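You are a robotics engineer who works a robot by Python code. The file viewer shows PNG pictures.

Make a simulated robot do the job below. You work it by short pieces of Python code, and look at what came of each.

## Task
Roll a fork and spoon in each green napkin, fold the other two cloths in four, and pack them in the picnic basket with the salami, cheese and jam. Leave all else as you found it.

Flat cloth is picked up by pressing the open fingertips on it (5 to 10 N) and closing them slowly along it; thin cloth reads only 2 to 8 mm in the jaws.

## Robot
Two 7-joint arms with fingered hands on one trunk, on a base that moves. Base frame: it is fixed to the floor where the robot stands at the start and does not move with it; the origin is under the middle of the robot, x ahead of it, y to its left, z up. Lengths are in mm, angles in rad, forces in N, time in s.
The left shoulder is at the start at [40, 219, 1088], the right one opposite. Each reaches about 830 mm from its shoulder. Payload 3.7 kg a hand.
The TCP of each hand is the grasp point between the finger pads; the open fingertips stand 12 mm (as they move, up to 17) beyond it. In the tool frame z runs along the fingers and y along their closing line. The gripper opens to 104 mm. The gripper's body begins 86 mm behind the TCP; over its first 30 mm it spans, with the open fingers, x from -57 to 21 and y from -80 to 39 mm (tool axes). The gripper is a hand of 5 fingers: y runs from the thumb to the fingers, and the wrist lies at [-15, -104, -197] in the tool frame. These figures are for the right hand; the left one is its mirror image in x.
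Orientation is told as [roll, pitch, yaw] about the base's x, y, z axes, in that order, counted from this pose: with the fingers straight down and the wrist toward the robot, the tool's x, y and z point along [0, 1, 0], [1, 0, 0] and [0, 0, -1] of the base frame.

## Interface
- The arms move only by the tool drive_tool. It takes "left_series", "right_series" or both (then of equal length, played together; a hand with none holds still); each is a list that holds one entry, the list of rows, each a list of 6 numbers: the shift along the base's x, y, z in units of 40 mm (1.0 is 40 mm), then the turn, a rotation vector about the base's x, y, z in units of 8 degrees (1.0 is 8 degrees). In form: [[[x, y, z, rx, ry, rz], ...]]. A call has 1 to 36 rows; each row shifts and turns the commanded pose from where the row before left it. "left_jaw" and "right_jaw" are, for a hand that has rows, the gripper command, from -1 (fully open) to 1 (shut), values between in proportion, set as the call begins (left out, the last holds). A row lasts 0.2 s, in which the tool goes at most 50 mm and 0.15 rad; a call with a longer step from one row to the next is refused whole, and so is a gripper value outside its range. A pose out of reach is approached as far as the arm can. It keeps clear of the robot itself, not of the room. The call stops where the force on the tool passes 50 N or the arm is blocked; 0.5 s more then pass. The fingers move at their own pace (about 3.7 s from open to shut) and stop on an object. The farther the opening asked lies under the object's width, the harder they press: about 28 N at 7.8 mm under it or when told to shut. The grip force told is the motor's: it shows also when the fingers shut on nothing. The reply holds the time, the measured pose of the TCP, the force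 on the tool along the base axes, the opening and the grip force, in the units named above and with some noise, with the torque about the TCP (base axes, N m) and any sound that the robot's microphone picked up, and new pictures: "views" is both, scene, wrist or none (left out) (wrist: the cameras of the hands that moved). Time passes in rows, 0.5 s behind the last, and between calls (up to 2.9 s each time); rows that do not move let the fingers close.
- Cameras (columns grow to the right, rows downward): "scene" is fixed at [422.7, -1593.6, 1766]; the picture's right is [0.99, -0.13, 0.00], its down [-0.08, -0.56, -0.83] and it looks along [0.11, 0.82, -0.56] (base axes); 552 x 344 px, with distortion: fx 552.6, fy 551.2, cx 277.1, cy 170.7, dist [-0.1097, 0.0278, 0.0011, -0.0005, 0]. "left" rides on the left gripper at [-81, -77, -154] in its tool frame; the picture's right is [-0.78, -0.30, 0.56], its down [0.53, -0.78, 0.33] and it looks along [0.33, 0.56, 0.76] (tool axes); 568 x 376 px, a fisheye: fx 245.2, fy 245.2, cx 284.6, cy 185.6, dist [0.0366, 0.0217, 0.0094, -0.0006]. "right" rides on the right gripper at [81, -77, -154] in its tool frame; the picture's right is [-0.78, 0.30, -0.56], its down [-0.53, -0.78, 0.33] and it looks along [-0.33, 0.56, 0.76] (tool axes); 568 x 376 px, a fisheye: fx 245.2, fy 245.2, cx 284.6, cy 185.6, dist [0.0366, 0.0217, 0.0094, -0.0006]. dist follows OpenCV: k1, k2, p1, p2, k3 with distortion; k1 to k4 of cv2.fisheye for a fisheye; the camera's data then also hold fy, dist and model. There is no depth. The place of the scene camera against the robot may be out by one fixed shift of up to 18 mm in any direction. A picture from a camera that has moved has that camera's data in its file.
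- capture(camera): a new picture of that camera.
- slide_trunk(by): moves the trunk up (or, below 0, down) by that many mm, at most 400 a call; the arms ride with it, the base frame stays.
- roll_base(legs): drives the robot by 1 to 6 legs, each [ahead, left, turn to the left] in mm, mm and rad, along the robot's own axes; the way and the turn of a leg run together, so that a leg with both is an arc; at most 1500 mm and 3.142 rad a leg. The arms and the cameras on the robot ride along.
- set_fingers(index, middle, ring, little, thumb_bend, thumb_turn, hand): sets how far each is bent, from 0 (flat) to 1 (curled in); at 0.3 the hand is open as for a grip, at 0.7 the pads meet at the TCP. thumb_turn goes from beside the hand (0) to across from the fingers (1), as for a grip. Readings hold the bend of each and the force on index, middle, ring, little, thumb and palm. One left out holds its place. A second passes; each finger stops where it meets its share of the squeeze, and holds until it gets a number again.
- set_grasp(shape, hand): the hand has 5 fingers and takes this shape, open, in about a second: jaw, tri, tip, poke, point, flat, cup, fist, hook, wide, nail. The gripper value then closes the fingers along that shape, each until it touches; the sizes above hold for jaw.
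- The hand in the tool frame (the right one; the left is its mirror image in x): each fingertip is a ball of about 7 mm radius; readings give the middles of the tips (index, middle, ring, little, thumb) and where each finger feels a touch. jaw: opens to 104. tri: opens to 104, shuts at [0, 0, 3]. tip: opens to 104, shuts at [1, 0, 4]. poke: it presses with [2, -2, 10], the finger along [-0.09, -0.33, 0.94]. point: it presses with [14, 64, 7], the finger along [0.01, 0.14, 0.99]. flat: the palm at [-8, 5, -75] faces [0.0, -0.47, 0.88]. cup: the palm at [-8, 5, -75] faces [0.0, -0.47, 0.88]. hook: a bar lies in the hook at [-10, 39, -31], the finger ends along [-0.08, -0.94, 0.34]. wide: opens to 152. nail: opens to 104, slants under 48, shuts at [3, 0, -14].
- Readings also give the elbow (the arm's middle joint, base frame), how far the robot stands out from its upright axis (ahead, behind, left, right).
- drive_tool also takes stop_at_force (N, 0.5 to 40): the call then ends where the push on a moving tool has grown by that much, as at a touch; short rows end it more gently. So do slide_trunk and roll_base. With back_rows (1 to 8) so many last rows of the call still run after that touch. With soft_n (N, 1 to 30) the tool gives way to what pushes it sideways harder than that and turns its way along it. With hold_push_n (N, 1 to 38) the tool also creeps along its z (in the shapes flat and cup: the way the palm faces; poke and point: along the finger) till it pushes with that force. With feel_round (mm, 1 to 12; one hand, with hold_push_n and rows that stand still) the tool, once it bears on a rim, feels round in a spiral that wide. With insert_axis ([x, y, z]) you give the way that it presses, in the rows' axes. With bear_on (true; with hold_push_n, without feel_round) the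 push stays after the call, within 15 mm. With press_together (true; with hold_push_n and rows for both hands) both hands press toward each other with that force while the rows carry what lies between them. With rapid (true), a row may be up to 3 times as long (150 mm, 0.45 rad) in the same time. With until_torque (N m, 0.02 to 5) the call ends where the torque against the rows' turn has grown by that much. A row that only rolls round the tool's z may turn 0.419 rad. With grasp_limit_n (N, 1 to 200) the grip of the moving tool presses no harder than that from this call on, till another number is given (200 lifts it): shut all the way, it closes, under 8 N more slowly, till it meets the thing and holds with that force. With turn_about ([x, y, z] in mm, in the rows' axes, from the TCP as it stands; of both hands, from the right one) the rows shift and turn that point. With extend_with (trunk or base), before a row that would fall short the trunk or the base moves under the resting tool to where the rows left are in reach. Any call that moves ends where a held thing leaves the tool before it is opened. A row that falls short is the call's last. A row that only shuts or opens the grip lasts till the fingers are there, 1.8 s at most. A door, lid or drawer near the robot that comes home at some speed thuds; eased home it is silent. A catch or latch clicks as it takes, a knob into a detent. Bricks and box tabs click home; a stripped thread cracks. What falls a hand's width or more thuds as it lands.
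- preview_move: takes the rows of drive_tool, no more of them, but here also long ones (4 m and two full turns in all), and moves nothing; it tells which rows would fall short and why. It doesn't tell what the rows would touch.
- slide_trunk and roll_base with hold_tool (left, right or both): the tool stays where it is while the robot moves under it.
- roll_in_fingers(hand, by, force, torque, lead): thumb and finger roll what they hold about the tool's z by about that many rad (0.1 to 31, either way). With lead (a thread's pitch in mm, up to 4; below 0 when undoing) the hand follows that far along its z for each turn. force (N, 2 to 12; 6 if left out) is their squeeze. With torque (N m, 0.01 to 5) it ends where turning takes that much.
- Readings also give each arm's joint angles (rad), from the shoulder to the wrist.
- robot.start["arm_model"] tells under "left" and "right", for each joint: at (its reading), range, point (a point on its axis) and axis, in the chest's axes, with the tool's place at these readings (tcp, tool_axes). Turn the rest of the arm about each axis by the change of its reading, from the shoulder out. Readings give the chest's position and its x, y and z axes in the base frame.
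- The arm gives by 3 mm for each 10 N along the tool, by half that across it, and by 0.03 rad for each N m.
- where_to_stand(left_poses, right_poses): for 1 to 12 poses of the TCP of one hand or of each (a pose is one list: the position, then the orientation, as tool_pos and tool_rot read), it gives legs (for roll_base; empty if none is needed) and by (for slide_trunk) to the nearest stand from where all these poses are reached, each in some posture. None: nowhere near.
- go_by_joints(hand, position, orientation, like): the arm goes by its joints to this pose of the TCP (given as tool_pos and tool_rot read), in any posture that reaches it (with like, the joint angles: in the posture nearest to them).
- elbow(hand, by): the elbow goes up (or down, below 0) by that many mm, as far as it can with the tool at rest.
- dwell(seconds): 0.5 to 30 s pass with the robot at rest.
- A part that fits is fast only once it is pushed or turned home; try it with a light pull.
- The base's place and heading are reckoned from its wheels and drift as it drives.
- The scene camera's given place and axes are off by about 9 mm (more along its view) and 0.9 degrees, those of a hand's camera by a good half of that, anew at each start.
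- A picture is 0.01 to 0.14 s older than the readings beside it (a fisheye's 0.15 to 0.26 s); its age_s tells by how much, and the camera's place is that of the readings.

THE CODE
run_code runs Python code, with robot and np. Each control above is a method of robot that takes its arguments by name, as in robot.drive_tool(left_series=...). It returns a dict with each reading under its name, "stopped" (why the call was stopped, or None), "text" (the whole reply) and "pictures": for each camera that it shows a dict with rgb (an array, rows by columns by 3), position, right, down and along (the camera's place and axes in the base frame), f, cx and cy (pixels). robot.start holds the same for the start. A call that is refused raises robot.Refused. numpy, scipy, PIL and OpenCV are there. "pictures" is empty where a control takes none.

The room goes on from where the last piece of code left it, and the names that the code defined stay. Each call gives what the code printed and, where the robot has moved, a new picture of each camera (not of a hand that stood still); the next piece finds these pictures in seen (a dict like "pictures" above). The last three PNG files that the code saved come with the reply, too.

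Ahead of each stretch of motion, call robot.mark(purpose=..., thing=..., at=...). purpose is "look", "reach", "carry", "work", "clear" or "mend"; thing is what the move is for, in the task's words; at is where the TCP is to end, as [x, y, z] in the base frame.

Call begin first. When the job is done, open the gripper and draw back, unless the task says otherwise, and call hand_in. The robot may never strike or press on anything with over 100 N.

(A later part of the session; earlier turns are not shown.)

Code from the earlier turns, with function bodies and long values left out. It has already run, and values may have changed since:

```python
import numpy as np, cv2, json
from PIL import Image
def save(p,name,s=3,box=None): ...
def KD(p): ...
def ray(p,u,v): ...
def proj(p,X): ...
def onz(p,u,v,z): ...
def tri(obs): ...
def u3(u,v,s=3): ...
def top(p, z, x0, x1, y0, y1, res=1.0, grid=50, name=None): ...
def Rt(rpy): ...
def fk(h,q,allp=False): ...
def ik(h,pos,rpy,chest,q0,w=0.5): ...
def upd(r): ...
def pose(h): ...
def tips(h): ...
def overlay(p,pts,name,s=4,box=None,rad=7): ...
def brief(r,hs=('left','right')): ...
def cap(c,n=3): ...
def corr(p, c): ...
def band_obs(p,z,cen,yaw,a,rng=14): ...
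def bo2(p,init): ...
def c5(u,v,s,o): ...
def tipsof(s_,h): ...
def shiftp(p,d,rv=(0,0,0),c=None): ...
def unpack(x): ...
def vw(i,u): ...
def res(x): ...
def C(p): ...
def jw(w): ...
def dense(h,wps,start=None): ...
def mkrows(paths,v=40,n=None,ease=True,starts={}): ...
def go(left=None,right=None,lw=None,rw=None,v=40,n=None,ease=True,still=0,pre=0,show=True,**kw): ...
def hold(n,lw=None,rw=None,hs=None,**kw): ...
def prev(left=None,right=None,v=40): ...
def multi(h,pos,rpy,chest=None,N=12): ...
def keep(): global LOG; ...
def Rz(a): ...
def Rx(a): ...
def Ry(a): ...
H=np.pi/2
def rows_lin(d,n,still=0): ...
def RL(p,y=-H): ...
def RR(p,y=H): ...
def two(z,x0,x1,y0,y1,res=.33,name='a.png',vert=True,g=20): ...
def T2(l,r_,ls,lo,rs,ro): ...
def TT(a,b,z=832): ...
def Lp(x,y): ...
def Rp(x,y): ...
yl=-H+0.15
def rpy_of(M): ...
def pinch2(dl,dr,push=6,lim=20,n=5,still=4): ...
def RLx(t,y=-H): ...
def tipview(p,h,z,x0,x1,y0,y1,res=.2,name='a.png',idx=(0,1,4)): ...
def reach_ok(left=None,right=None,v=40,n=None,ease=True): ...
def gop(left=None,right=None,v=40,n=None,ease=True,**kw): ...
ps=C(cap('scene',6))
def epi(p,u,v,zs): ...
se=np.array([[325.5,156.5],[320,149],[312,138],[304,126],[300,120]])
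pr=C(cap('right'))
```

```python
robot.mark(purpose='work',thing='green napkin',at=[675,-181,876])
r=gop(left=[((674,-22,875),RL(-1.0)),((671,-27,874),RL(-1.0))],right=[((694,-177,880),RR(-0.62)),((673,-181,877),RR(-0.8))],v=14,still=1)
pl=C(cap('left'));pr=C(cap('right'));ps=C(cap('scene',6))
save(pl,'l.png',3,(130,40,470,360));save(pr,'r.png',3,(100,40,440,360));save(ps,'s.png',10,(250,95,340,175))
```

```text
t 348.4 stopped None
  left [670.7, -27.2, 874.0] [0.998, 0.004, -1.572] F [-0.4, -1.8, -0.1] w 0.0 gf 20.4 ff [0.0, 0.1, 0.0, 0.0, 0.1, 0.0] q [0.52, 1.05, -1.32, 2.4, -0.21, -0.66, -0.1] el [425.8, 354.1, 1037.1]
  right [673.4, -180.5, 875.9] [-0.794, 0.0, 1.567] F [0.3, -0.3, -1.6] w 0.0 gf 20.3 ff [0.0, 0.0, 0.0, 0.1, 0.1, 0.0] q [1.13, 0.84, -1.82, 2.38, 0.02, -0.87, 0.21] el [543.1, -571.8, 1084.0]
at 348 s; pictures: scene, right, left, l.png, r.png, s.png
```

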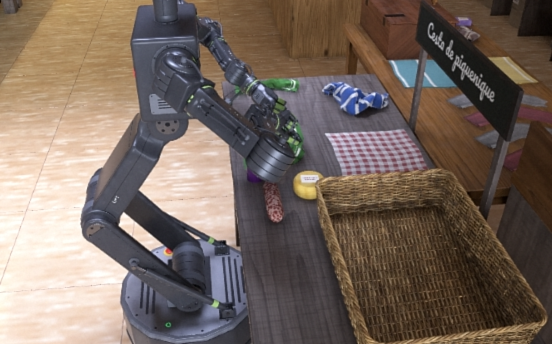

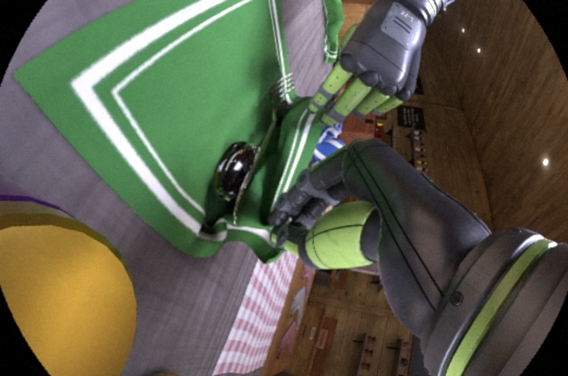

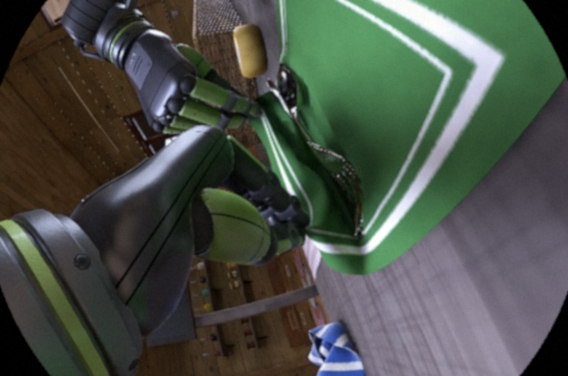

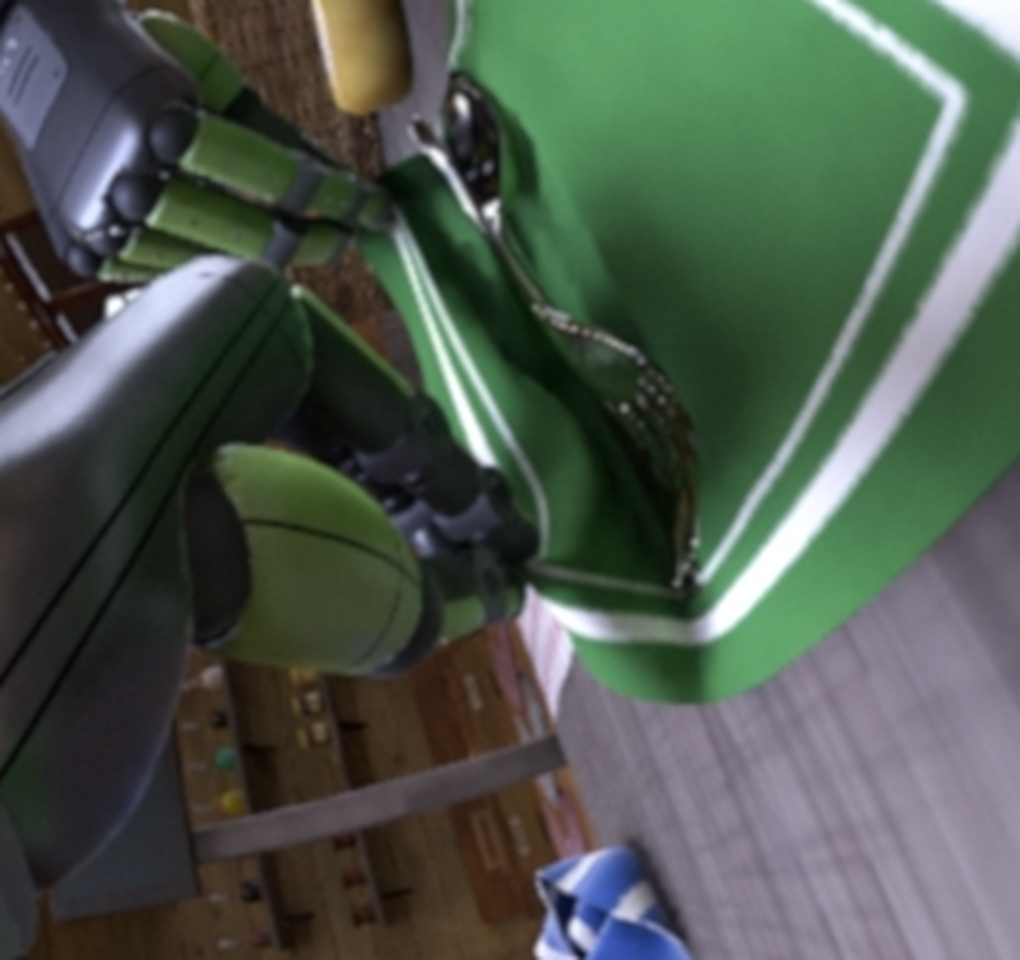

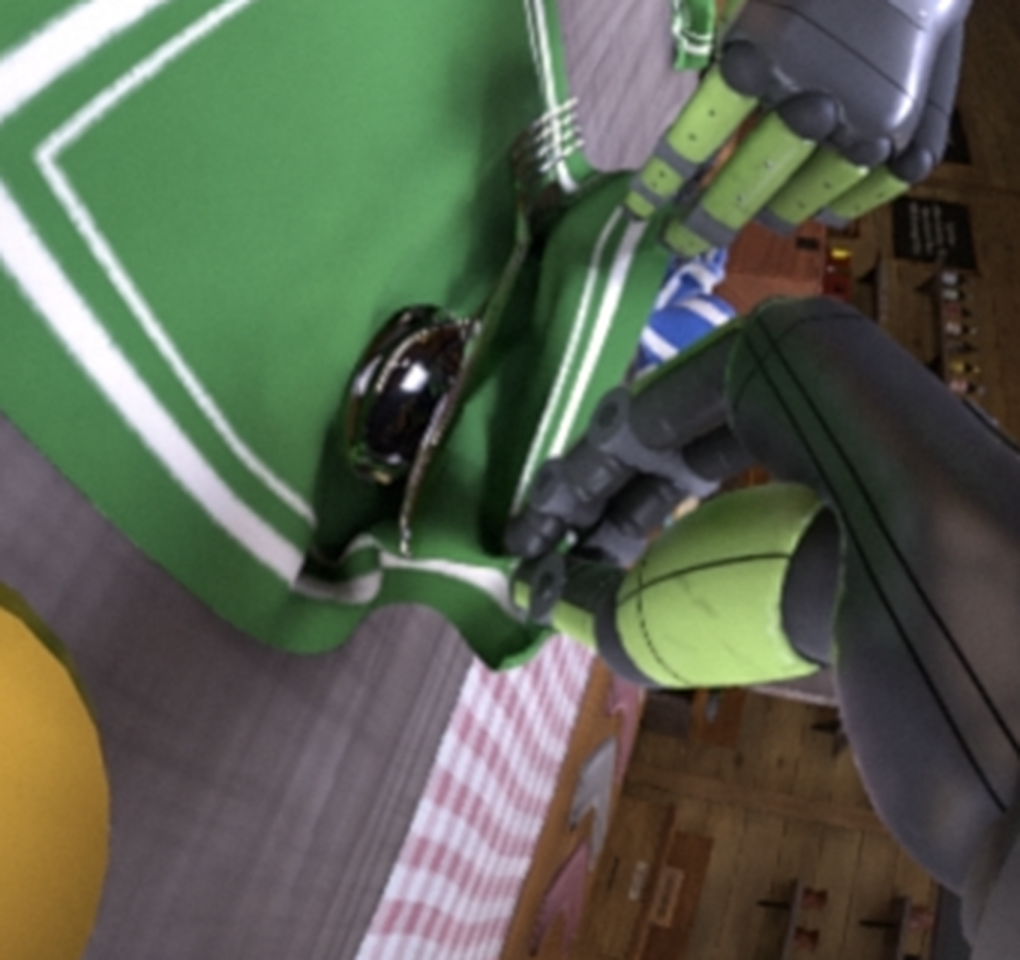

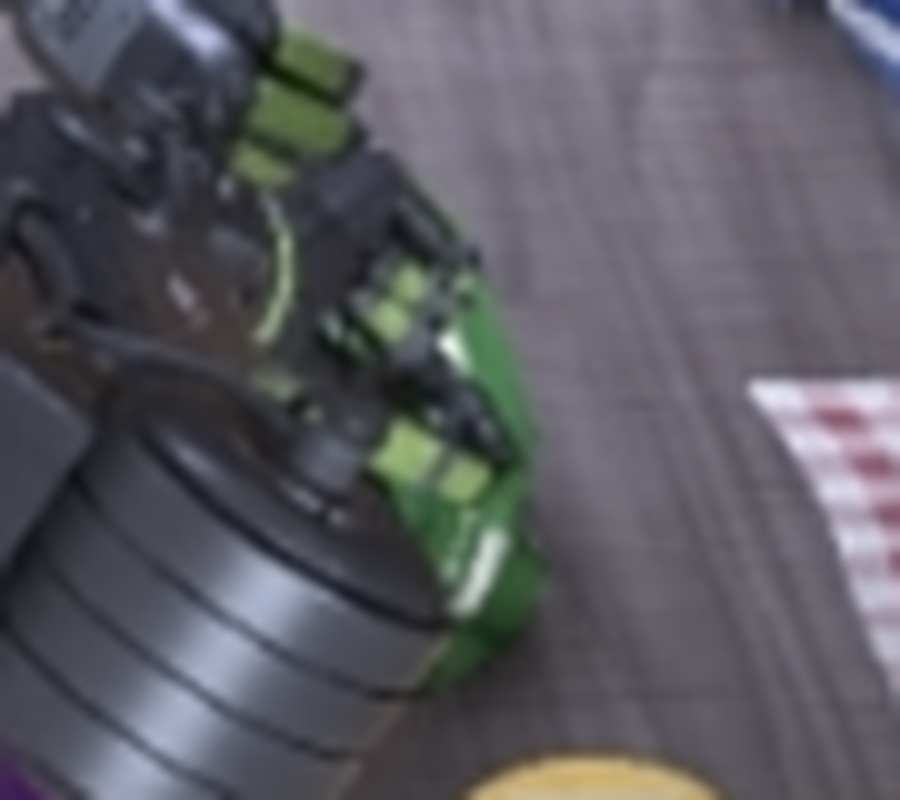

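```python
r=gop(left=[((655,-30,868),RL(-0.95))],right=[((657,-186,874),RR(-0.8))],v=6,still=1)
pl=C(cap('left'));pr=C(cap('right'));ps=C(cap('scene',6))
save(pl,'l.png',3,(130,40,470,360));save(pr,'r.png',3,(100,40,440,360));save(ps,'s.png',10,(250,95,340,175))
```

```text
t 349.8 stopped None
  left [655.1, -30.6, 867.8] [0.956, -0.002, -1.572] F [-0.2, -1.7, -0.2] w 0.0 gf 19.8 ff [0.1, 0.1, 0.0, 0.1, 0.0, 0.0] q [0.5, 1.05, -1.33, 2.42, -0.2, -0.69, -0.1] el [421.8, 354.1, 1035.0]
  right [656.9, -186.1, 874.4] [-0.803, 0.002, 1.576] F [0.4, -0.1, -1.5] w 0.0 gf 19.5 ff [0.0, 0.0, 0.0, 0.1, 0.0, 0.1] q [1.09, 0.87, -1.83, 2.42, -0.04, -0.88, 0.21] el [532.9, -579.1, 1079.9]
at 350 s; pictures: scene, right, left, l.png, r.png, s.png
```

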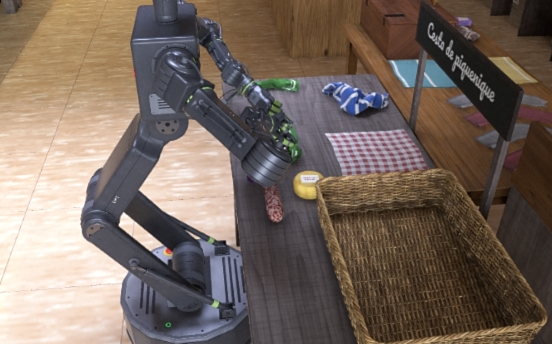

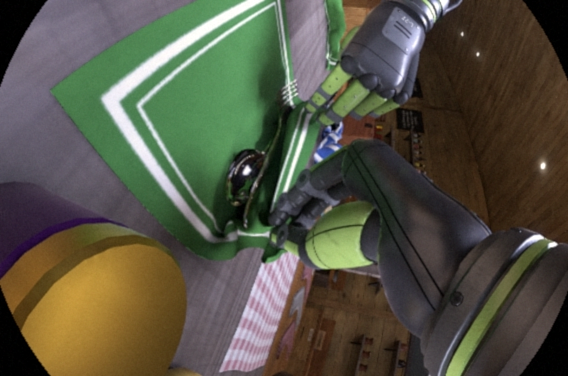

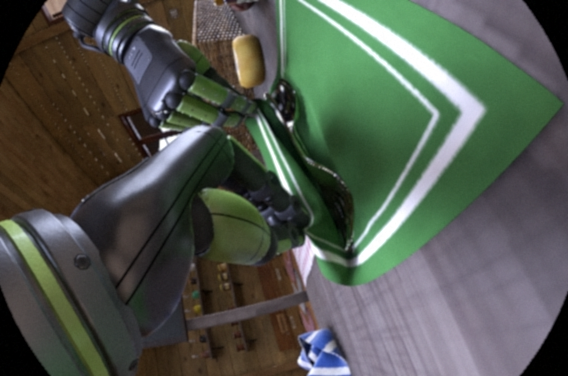

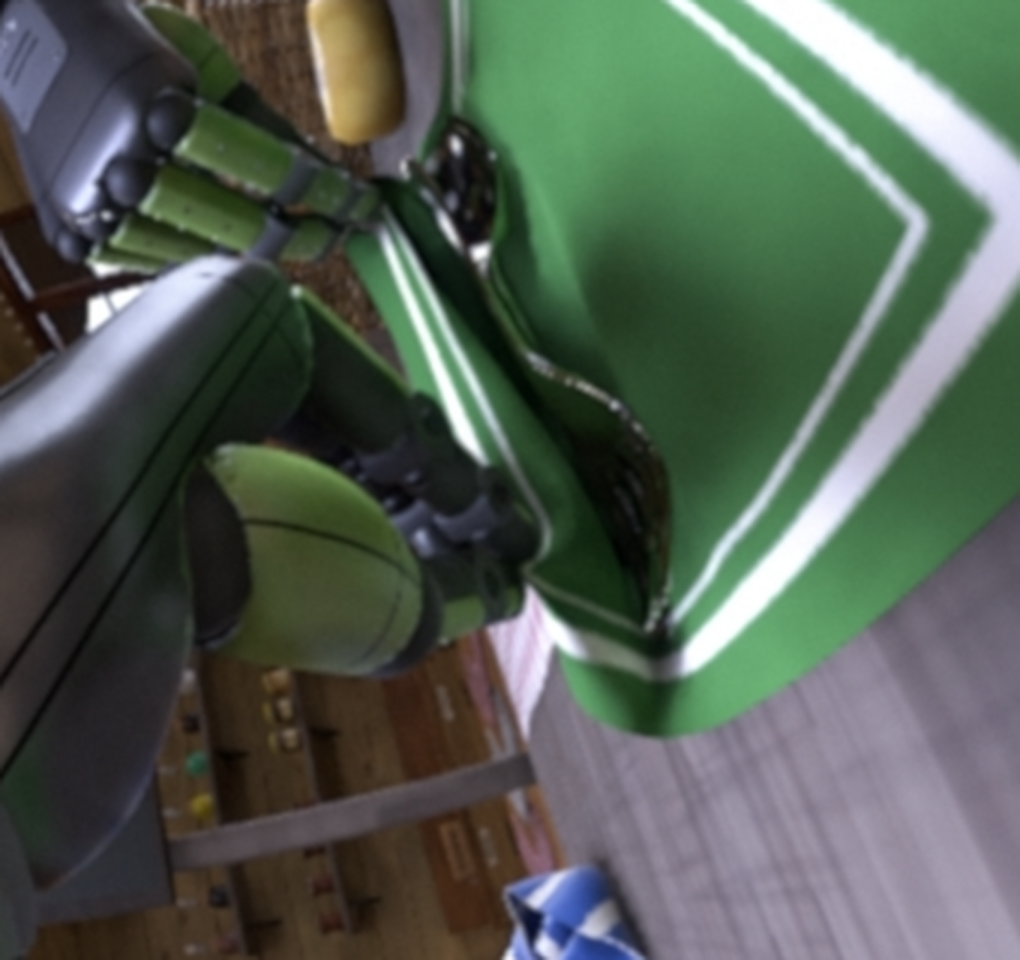

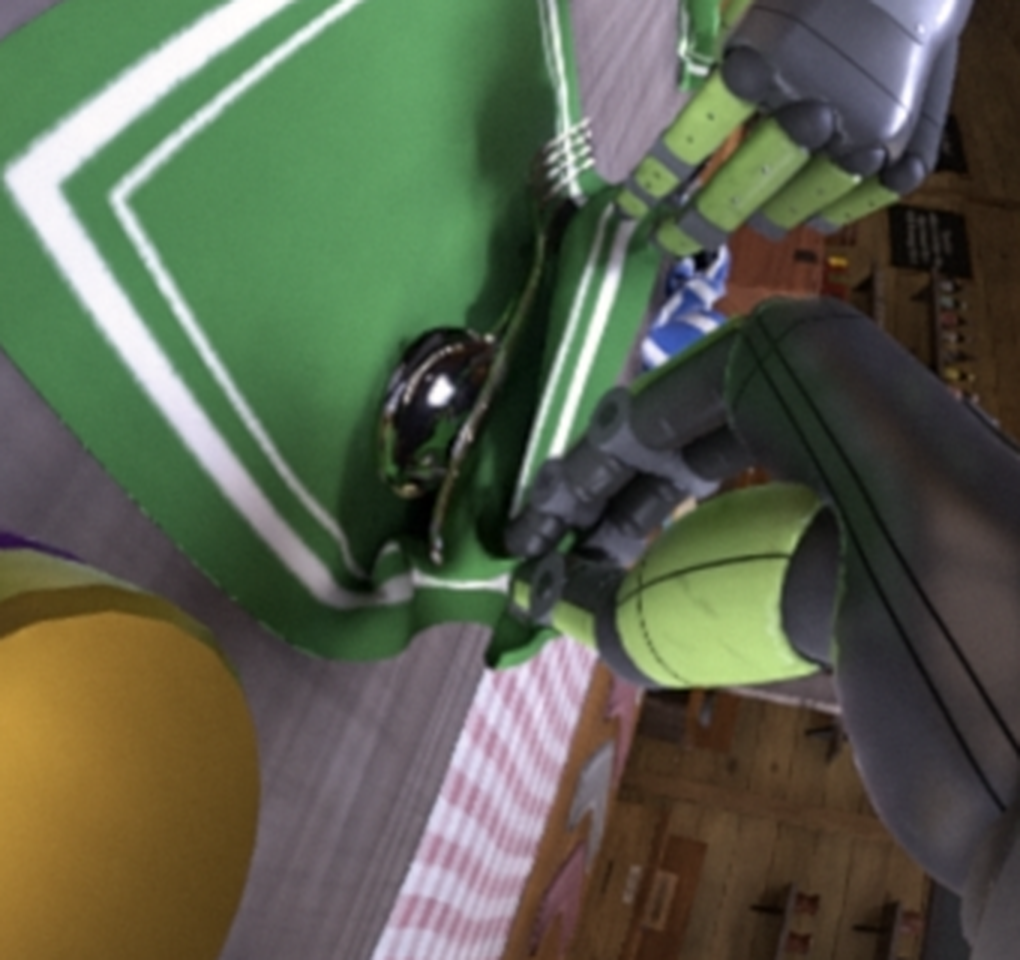

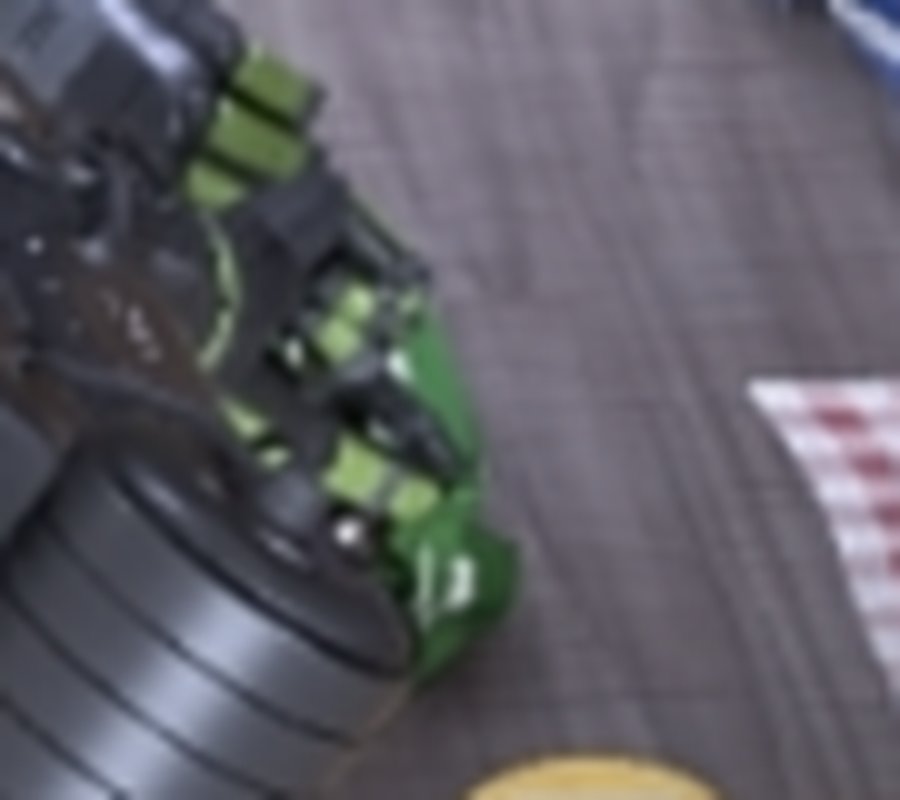

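```python
keep()
r=gop(left=[((640,-28,862),RL(-0.95))],right=[((643,-188,872),RR(-0.78))],v=6)
r=hold(4,lw=22)
pl=C(cap('left'));pr=C(cap('right'));ps=C(cap('scene',6))
save(pl,'l.png',3,(130,40,470,360));save(pr,'r.png',3,(100,40,440,360));save(ps,'s.png',10,(250,95,340,175))
```

```text
t 351.4 stopped None
  left [639.8, -27.5, 862.6] [0.948, -0.002, -1.572] F [-0.2, -2.2, 0.3] w 0.0 gf 20.0 ff [0.0, 0.0, 0.1, 0.0, 0.0, 0.0] q [0.44, 1.07, -1.33, 2.44, -0.26, -0.69, -0.08] el [412.1, 357.1, 1035.1]
  right [642.8, -188.1, 871.4] [-0.778, -0.001, 1.567] F [0.3, 0.3, -1.3] w 0.0 gf 20.3 ff [0.0, 0.1, 0.1, 0.1, 0.0, 0.1] q [1.06, 0.88, -1.83, 2.45, -0.05, -0.91, 0.22] el [527.9, -581.0, 1075.9]
t 353.1 stopped None
  left [639.8, -27.4, 862.5] [0.948, -0.002, -1.572] F [-0.4, -1.7, 0.1] w 23.2 gf 0.0 ff [0.0, 0.1, 0.0, 0.1, 0.0, 0.0] q [0.44, 1.07, -1.33, 2.44, -0.26, -0.69, -0.08] el [412.1, 357.1, 1035.1]
at 353 s; pictures: scene, right, left, l.png, r.png, s.png
```

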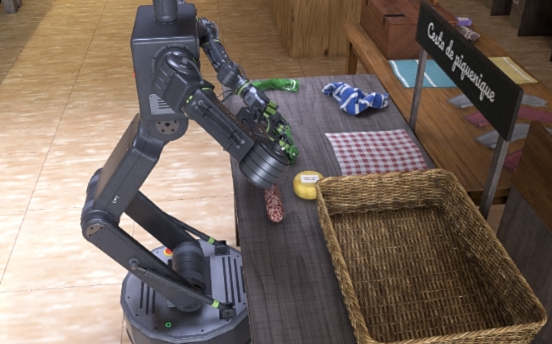

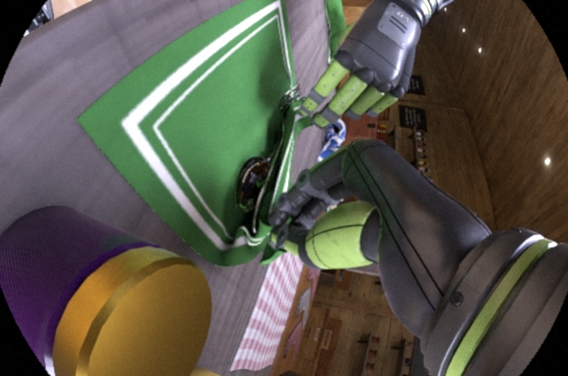

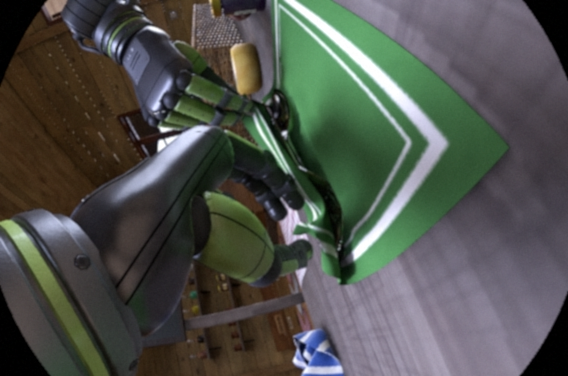

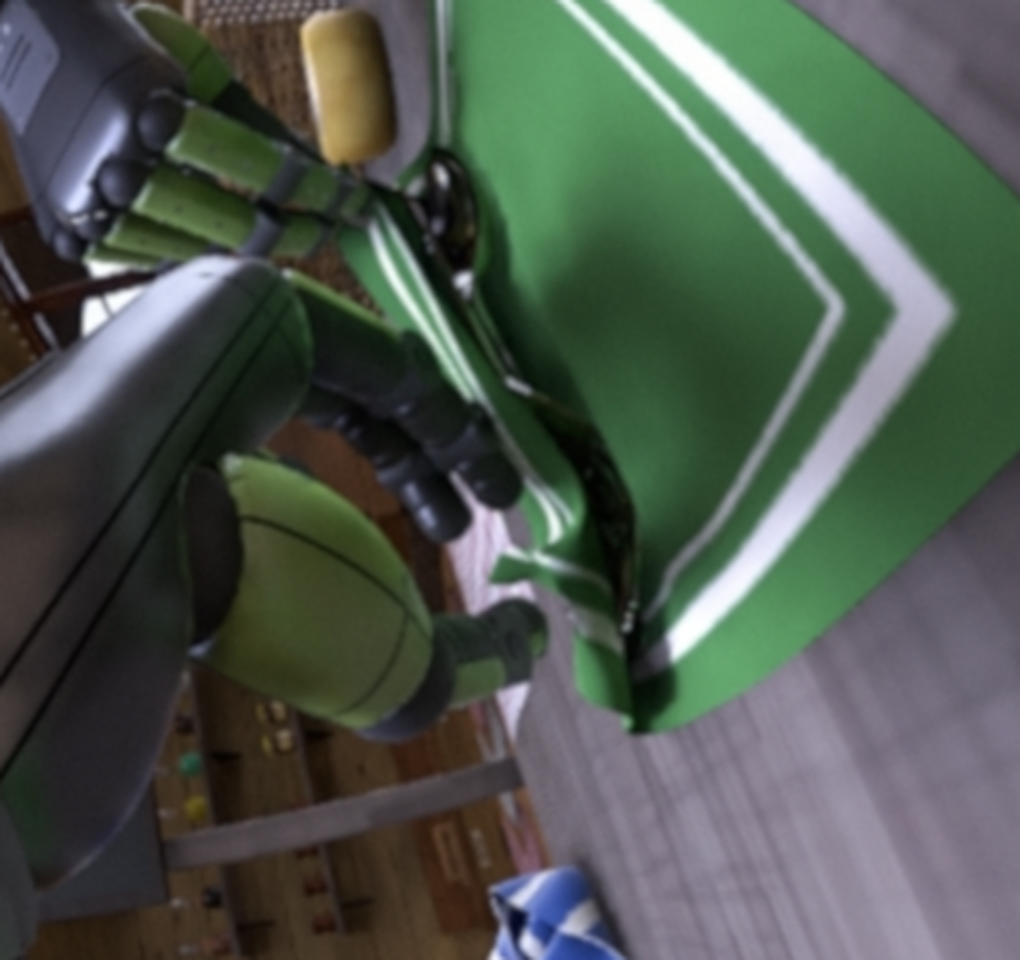

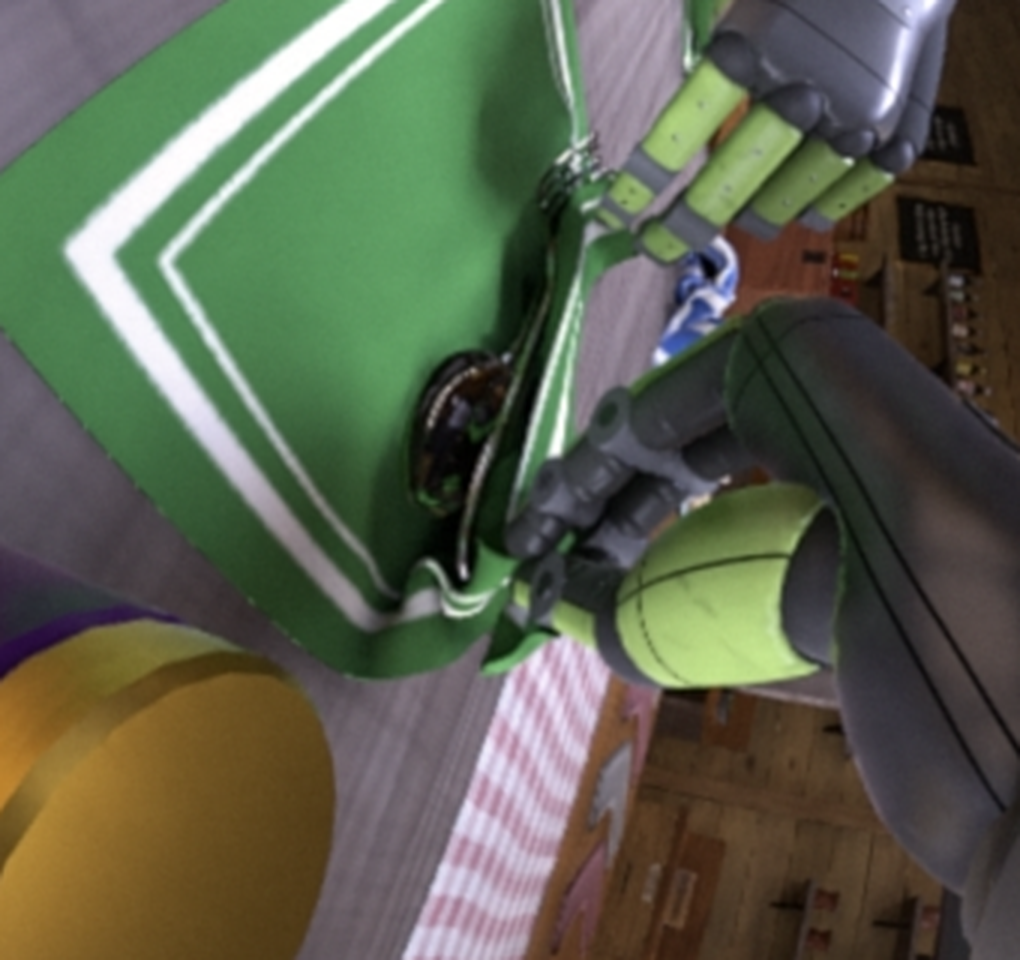

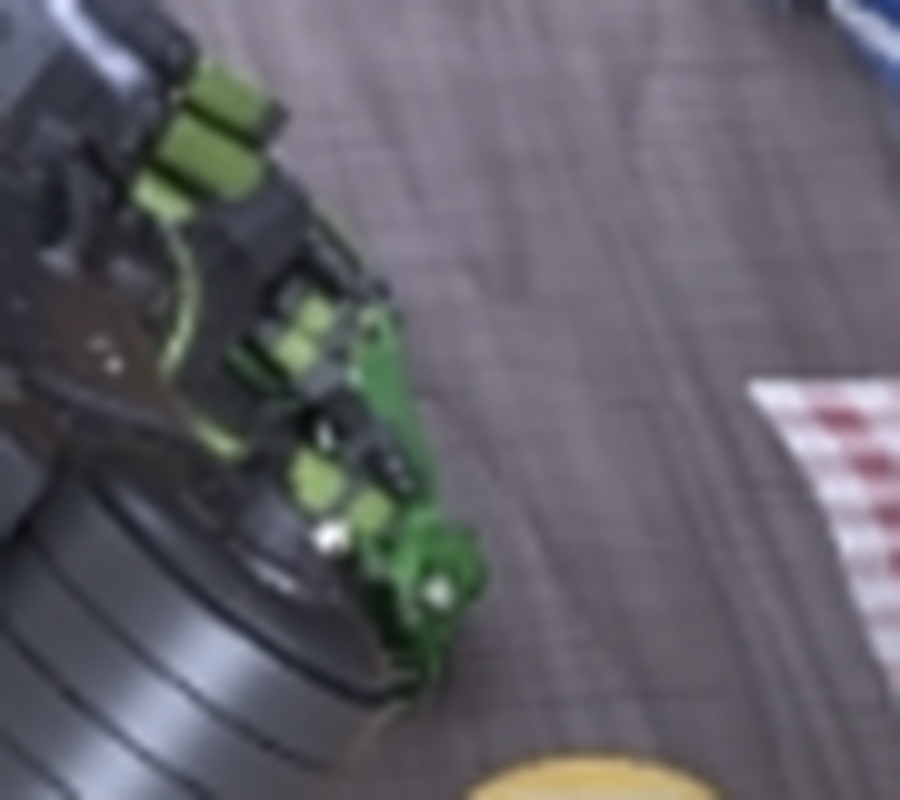

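```python
robot.mark(purpose='reach',thing='green napkin',at=[695,-45,839])
r=gop(left=[((638,-27,888),RL(-0.8)),((665,-35,898),RL(-0.3,-H+0.07)),((698,-42,885),RL(0.25,yl))],lw=34,v=30)
pl=C(cap('left'));pr=C(cap('right'))
ims=[top(pl,z,590,720,-240,50,0.27,20) for z in (826,846)]
w,h=ims[0].size;W=Image.new('RGB',(w,2*h));W.paste(ims[0],(0,0));W.paste(ims[1],(0,h));W.save('a.png')
save(pr,'r.png',5,(200,60,380,280))
```

```text
t 357.3 stopped None
  left [698.4, -41.9, 884.7] [-0.248, 0.04, -1.421] F [0.4, 0.2, -0.3] w 34.8 gf 0.0 ff [0.0, 0.0, 0.0, 0.1, 0.1, 0.0] q [1.13, 0.75, -1.32, 1.75, 1.74, -1.13, -0.49] el [559.1, 291.0, 1086.0]
at 357 s; pictures: scene, left, a.png, r.png
```

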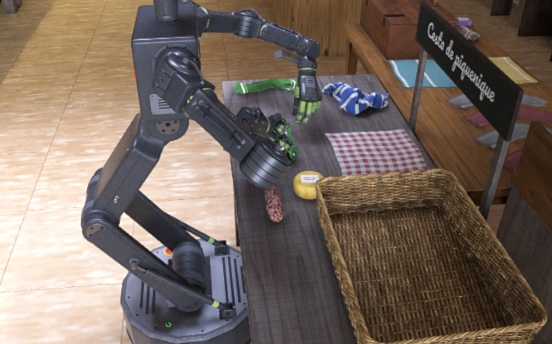

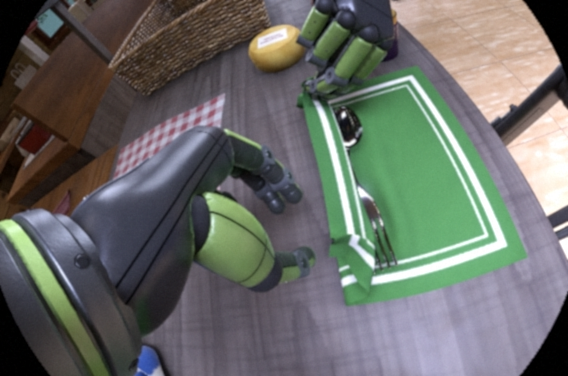

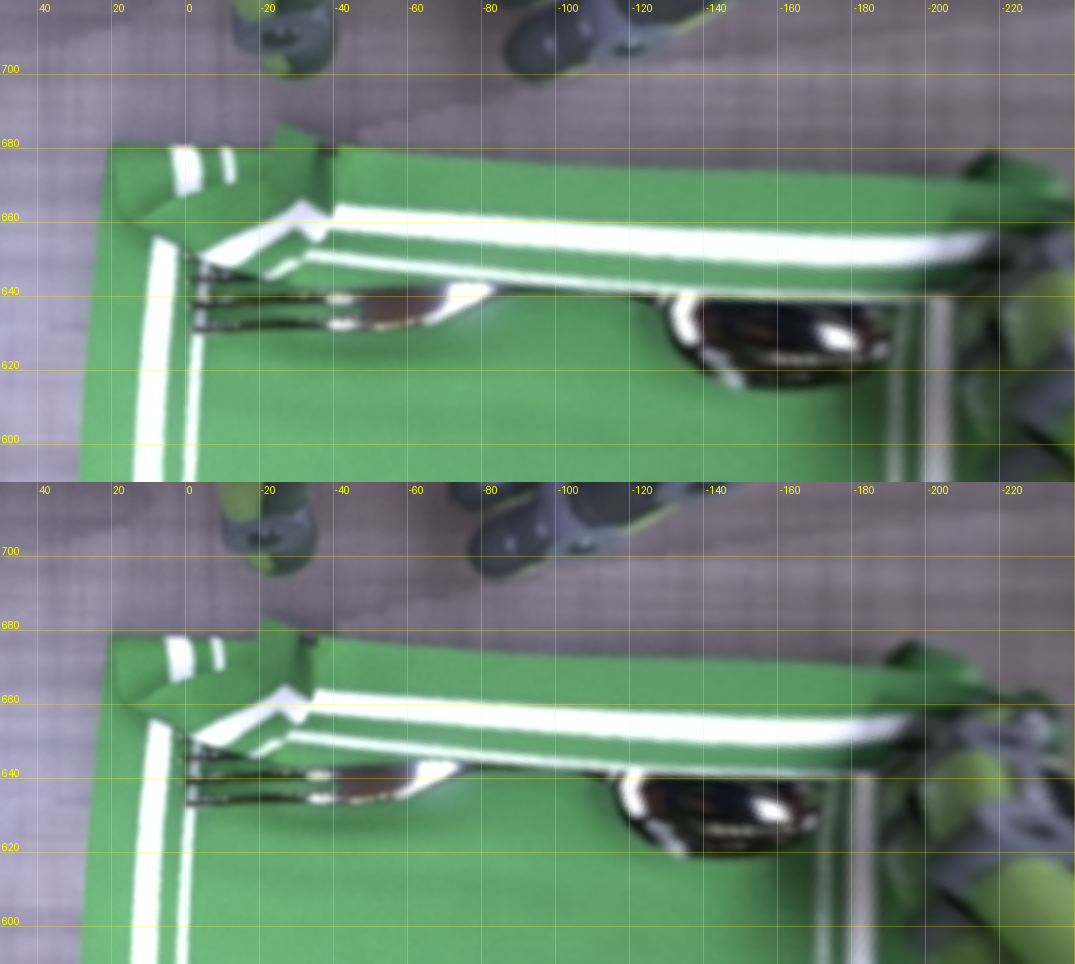

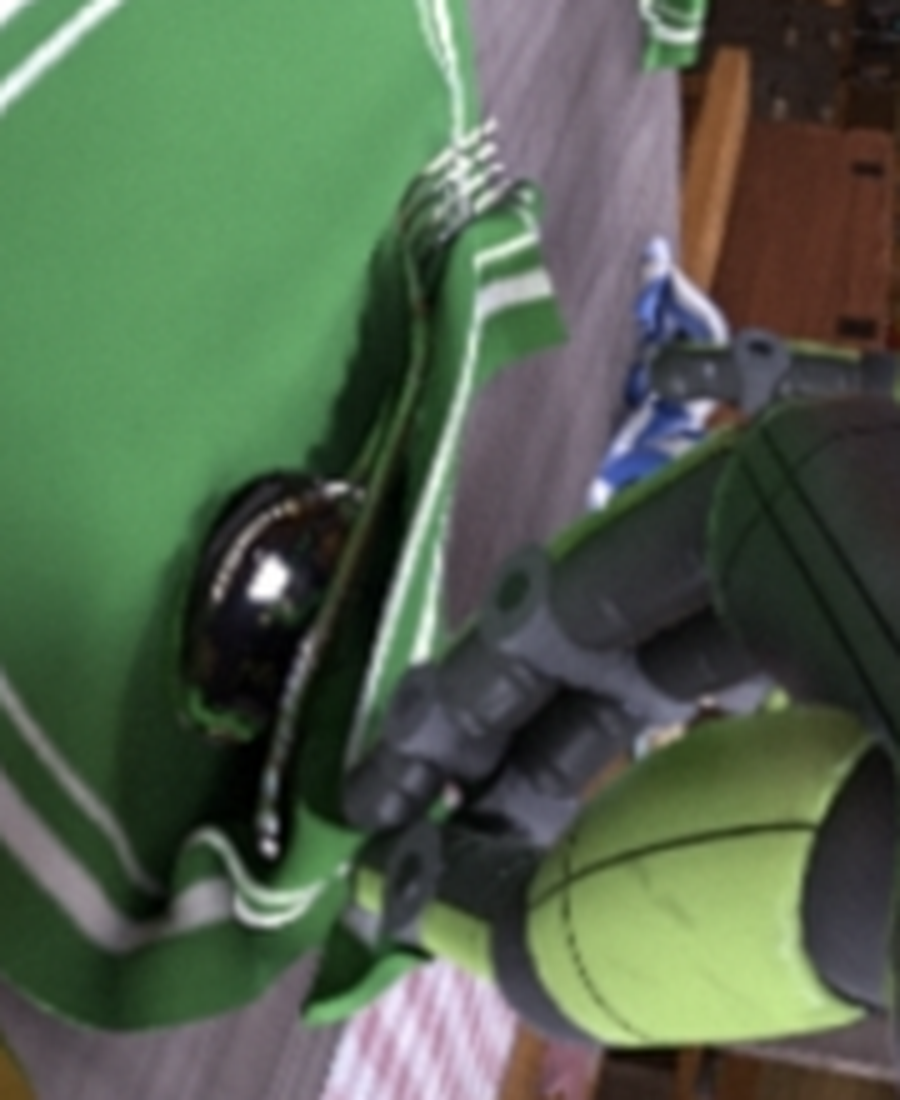

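```python
robot.mark(purpose='work',thing='green napkin',at=[607,-48,838])
r=gop(left=[((700,-48,862),RL(0.3,yl)),((698,-48,839),RL(0.3,yl))],v=16)
r=gop(left=[((689,-48,844),RL(0.3,yl)),((681,-48,854),RL(0.3,yl)),((669,-48,862),RL(0.22,yl)),((652,-48,864),RL(0.12,yl))],v=8,ease=False,views='wrist')
save(C(r['pictures']['left']|{'cam':'left'}) if False else r['pictures']['left'],'l.png',4,(200,50,420,330))
pr=C(cap('right'));save(pr,'r.png',5,(200,60,380,280))
```

```text
t 358.7 stopped None
  left [698.4, -47.4, 838.6] [-0.295, 0.045, -1.431] F [0.4, 0.1, -0.1] w 34.8 gf 0.0 ff [0.1, 0.1, 0.0, 0.1, 0.1, 0.0] q [1.05, 0.69, -1.35, 1.64, 1.74, -1.11, -0.58] el [560.9, 275.9, 1062.9]
t 361.4 stopped None
  left [651.9, -48.0, 864.5] [-0.119, 0.012, -1.419] F [0.2, 0.0, -0.2] w 34.8 gf 0.1 ff [0.0, 0.1, 0.0, 0.1, 0.1, 0.1] q [1.06, 0.85, -1.38, 2.02, 1.5, -0.96, -0.35] el [531.9, 314.9, 1080.1]
at 361 s; pictures: scene, left, l.png, r.png
```

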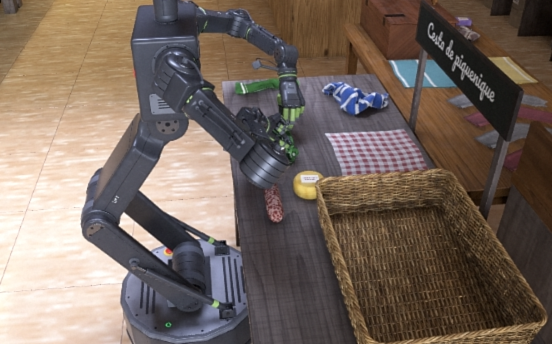

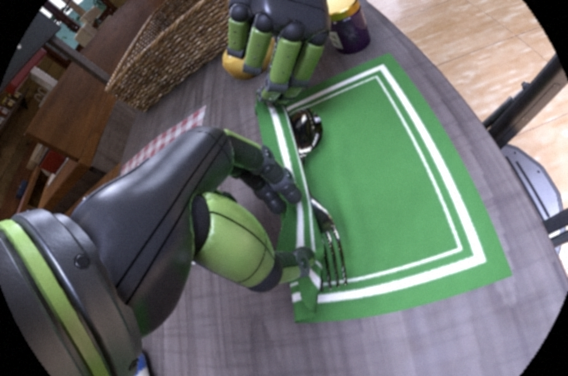

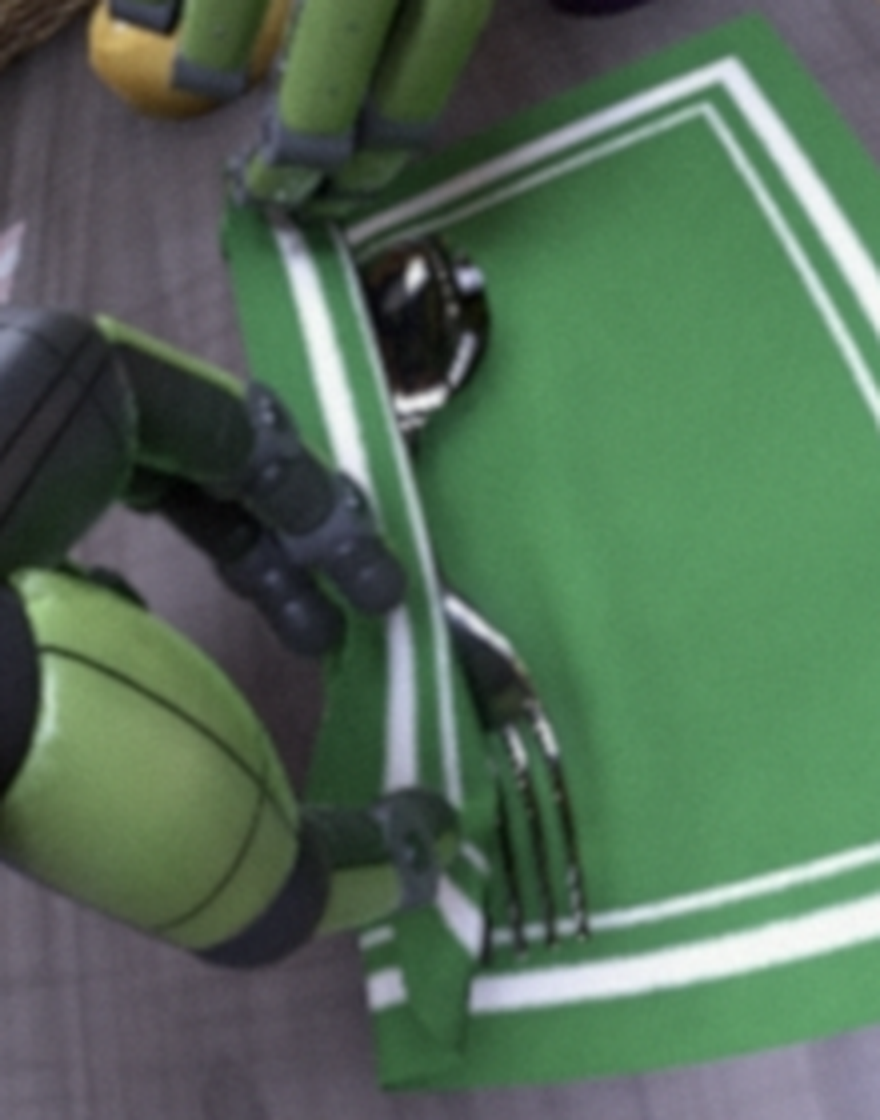

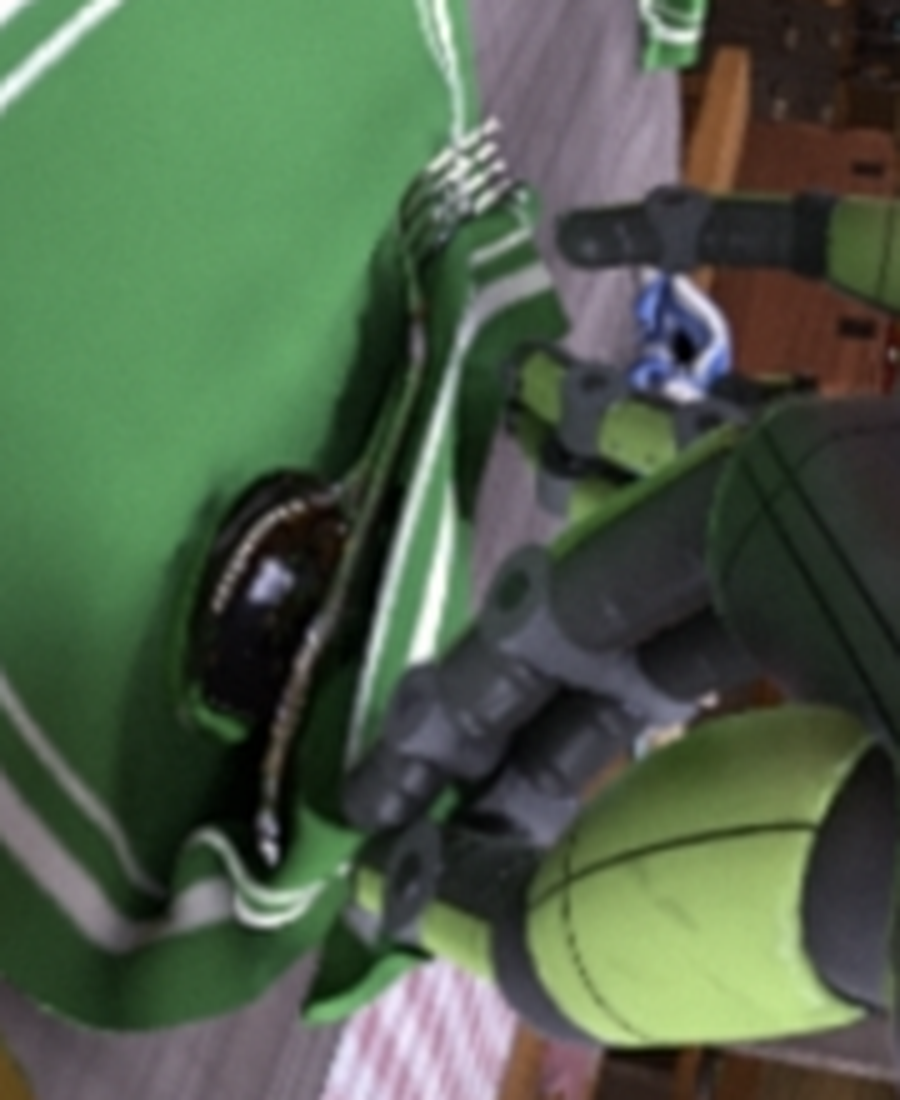

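```python
r=gop(left=[((638,-48,861),RL(0.14,yl)),((623,-48,856),RL(0.14,yl)),((610,-48,848),RL(0.12,yl))],v=7,ease=False,views='wrist')
save(r['pictures']['left'],'l.png',4,(200,50,420,330))
pr=C(cap('right'));save(pr,'r.png',5,(200,60,380,280))
```

```text
t 363.2 stopped None
  left [610.0, -48.3, 847.7] [-0.124, 0.023, -1.426] F [0.1, 0.2, 0.2] w 34.8 gf 0.0 ff [0.1, 0.0, 0.0, 0.0, 0.0, 0.0] q [0.99, 0.9, -1.41, 2.14, 1.38, -0.93, -0.26] el [515.9, 324.0, 1071.9]
at 363 s; pictures: scene, left, l.png, r.png
```

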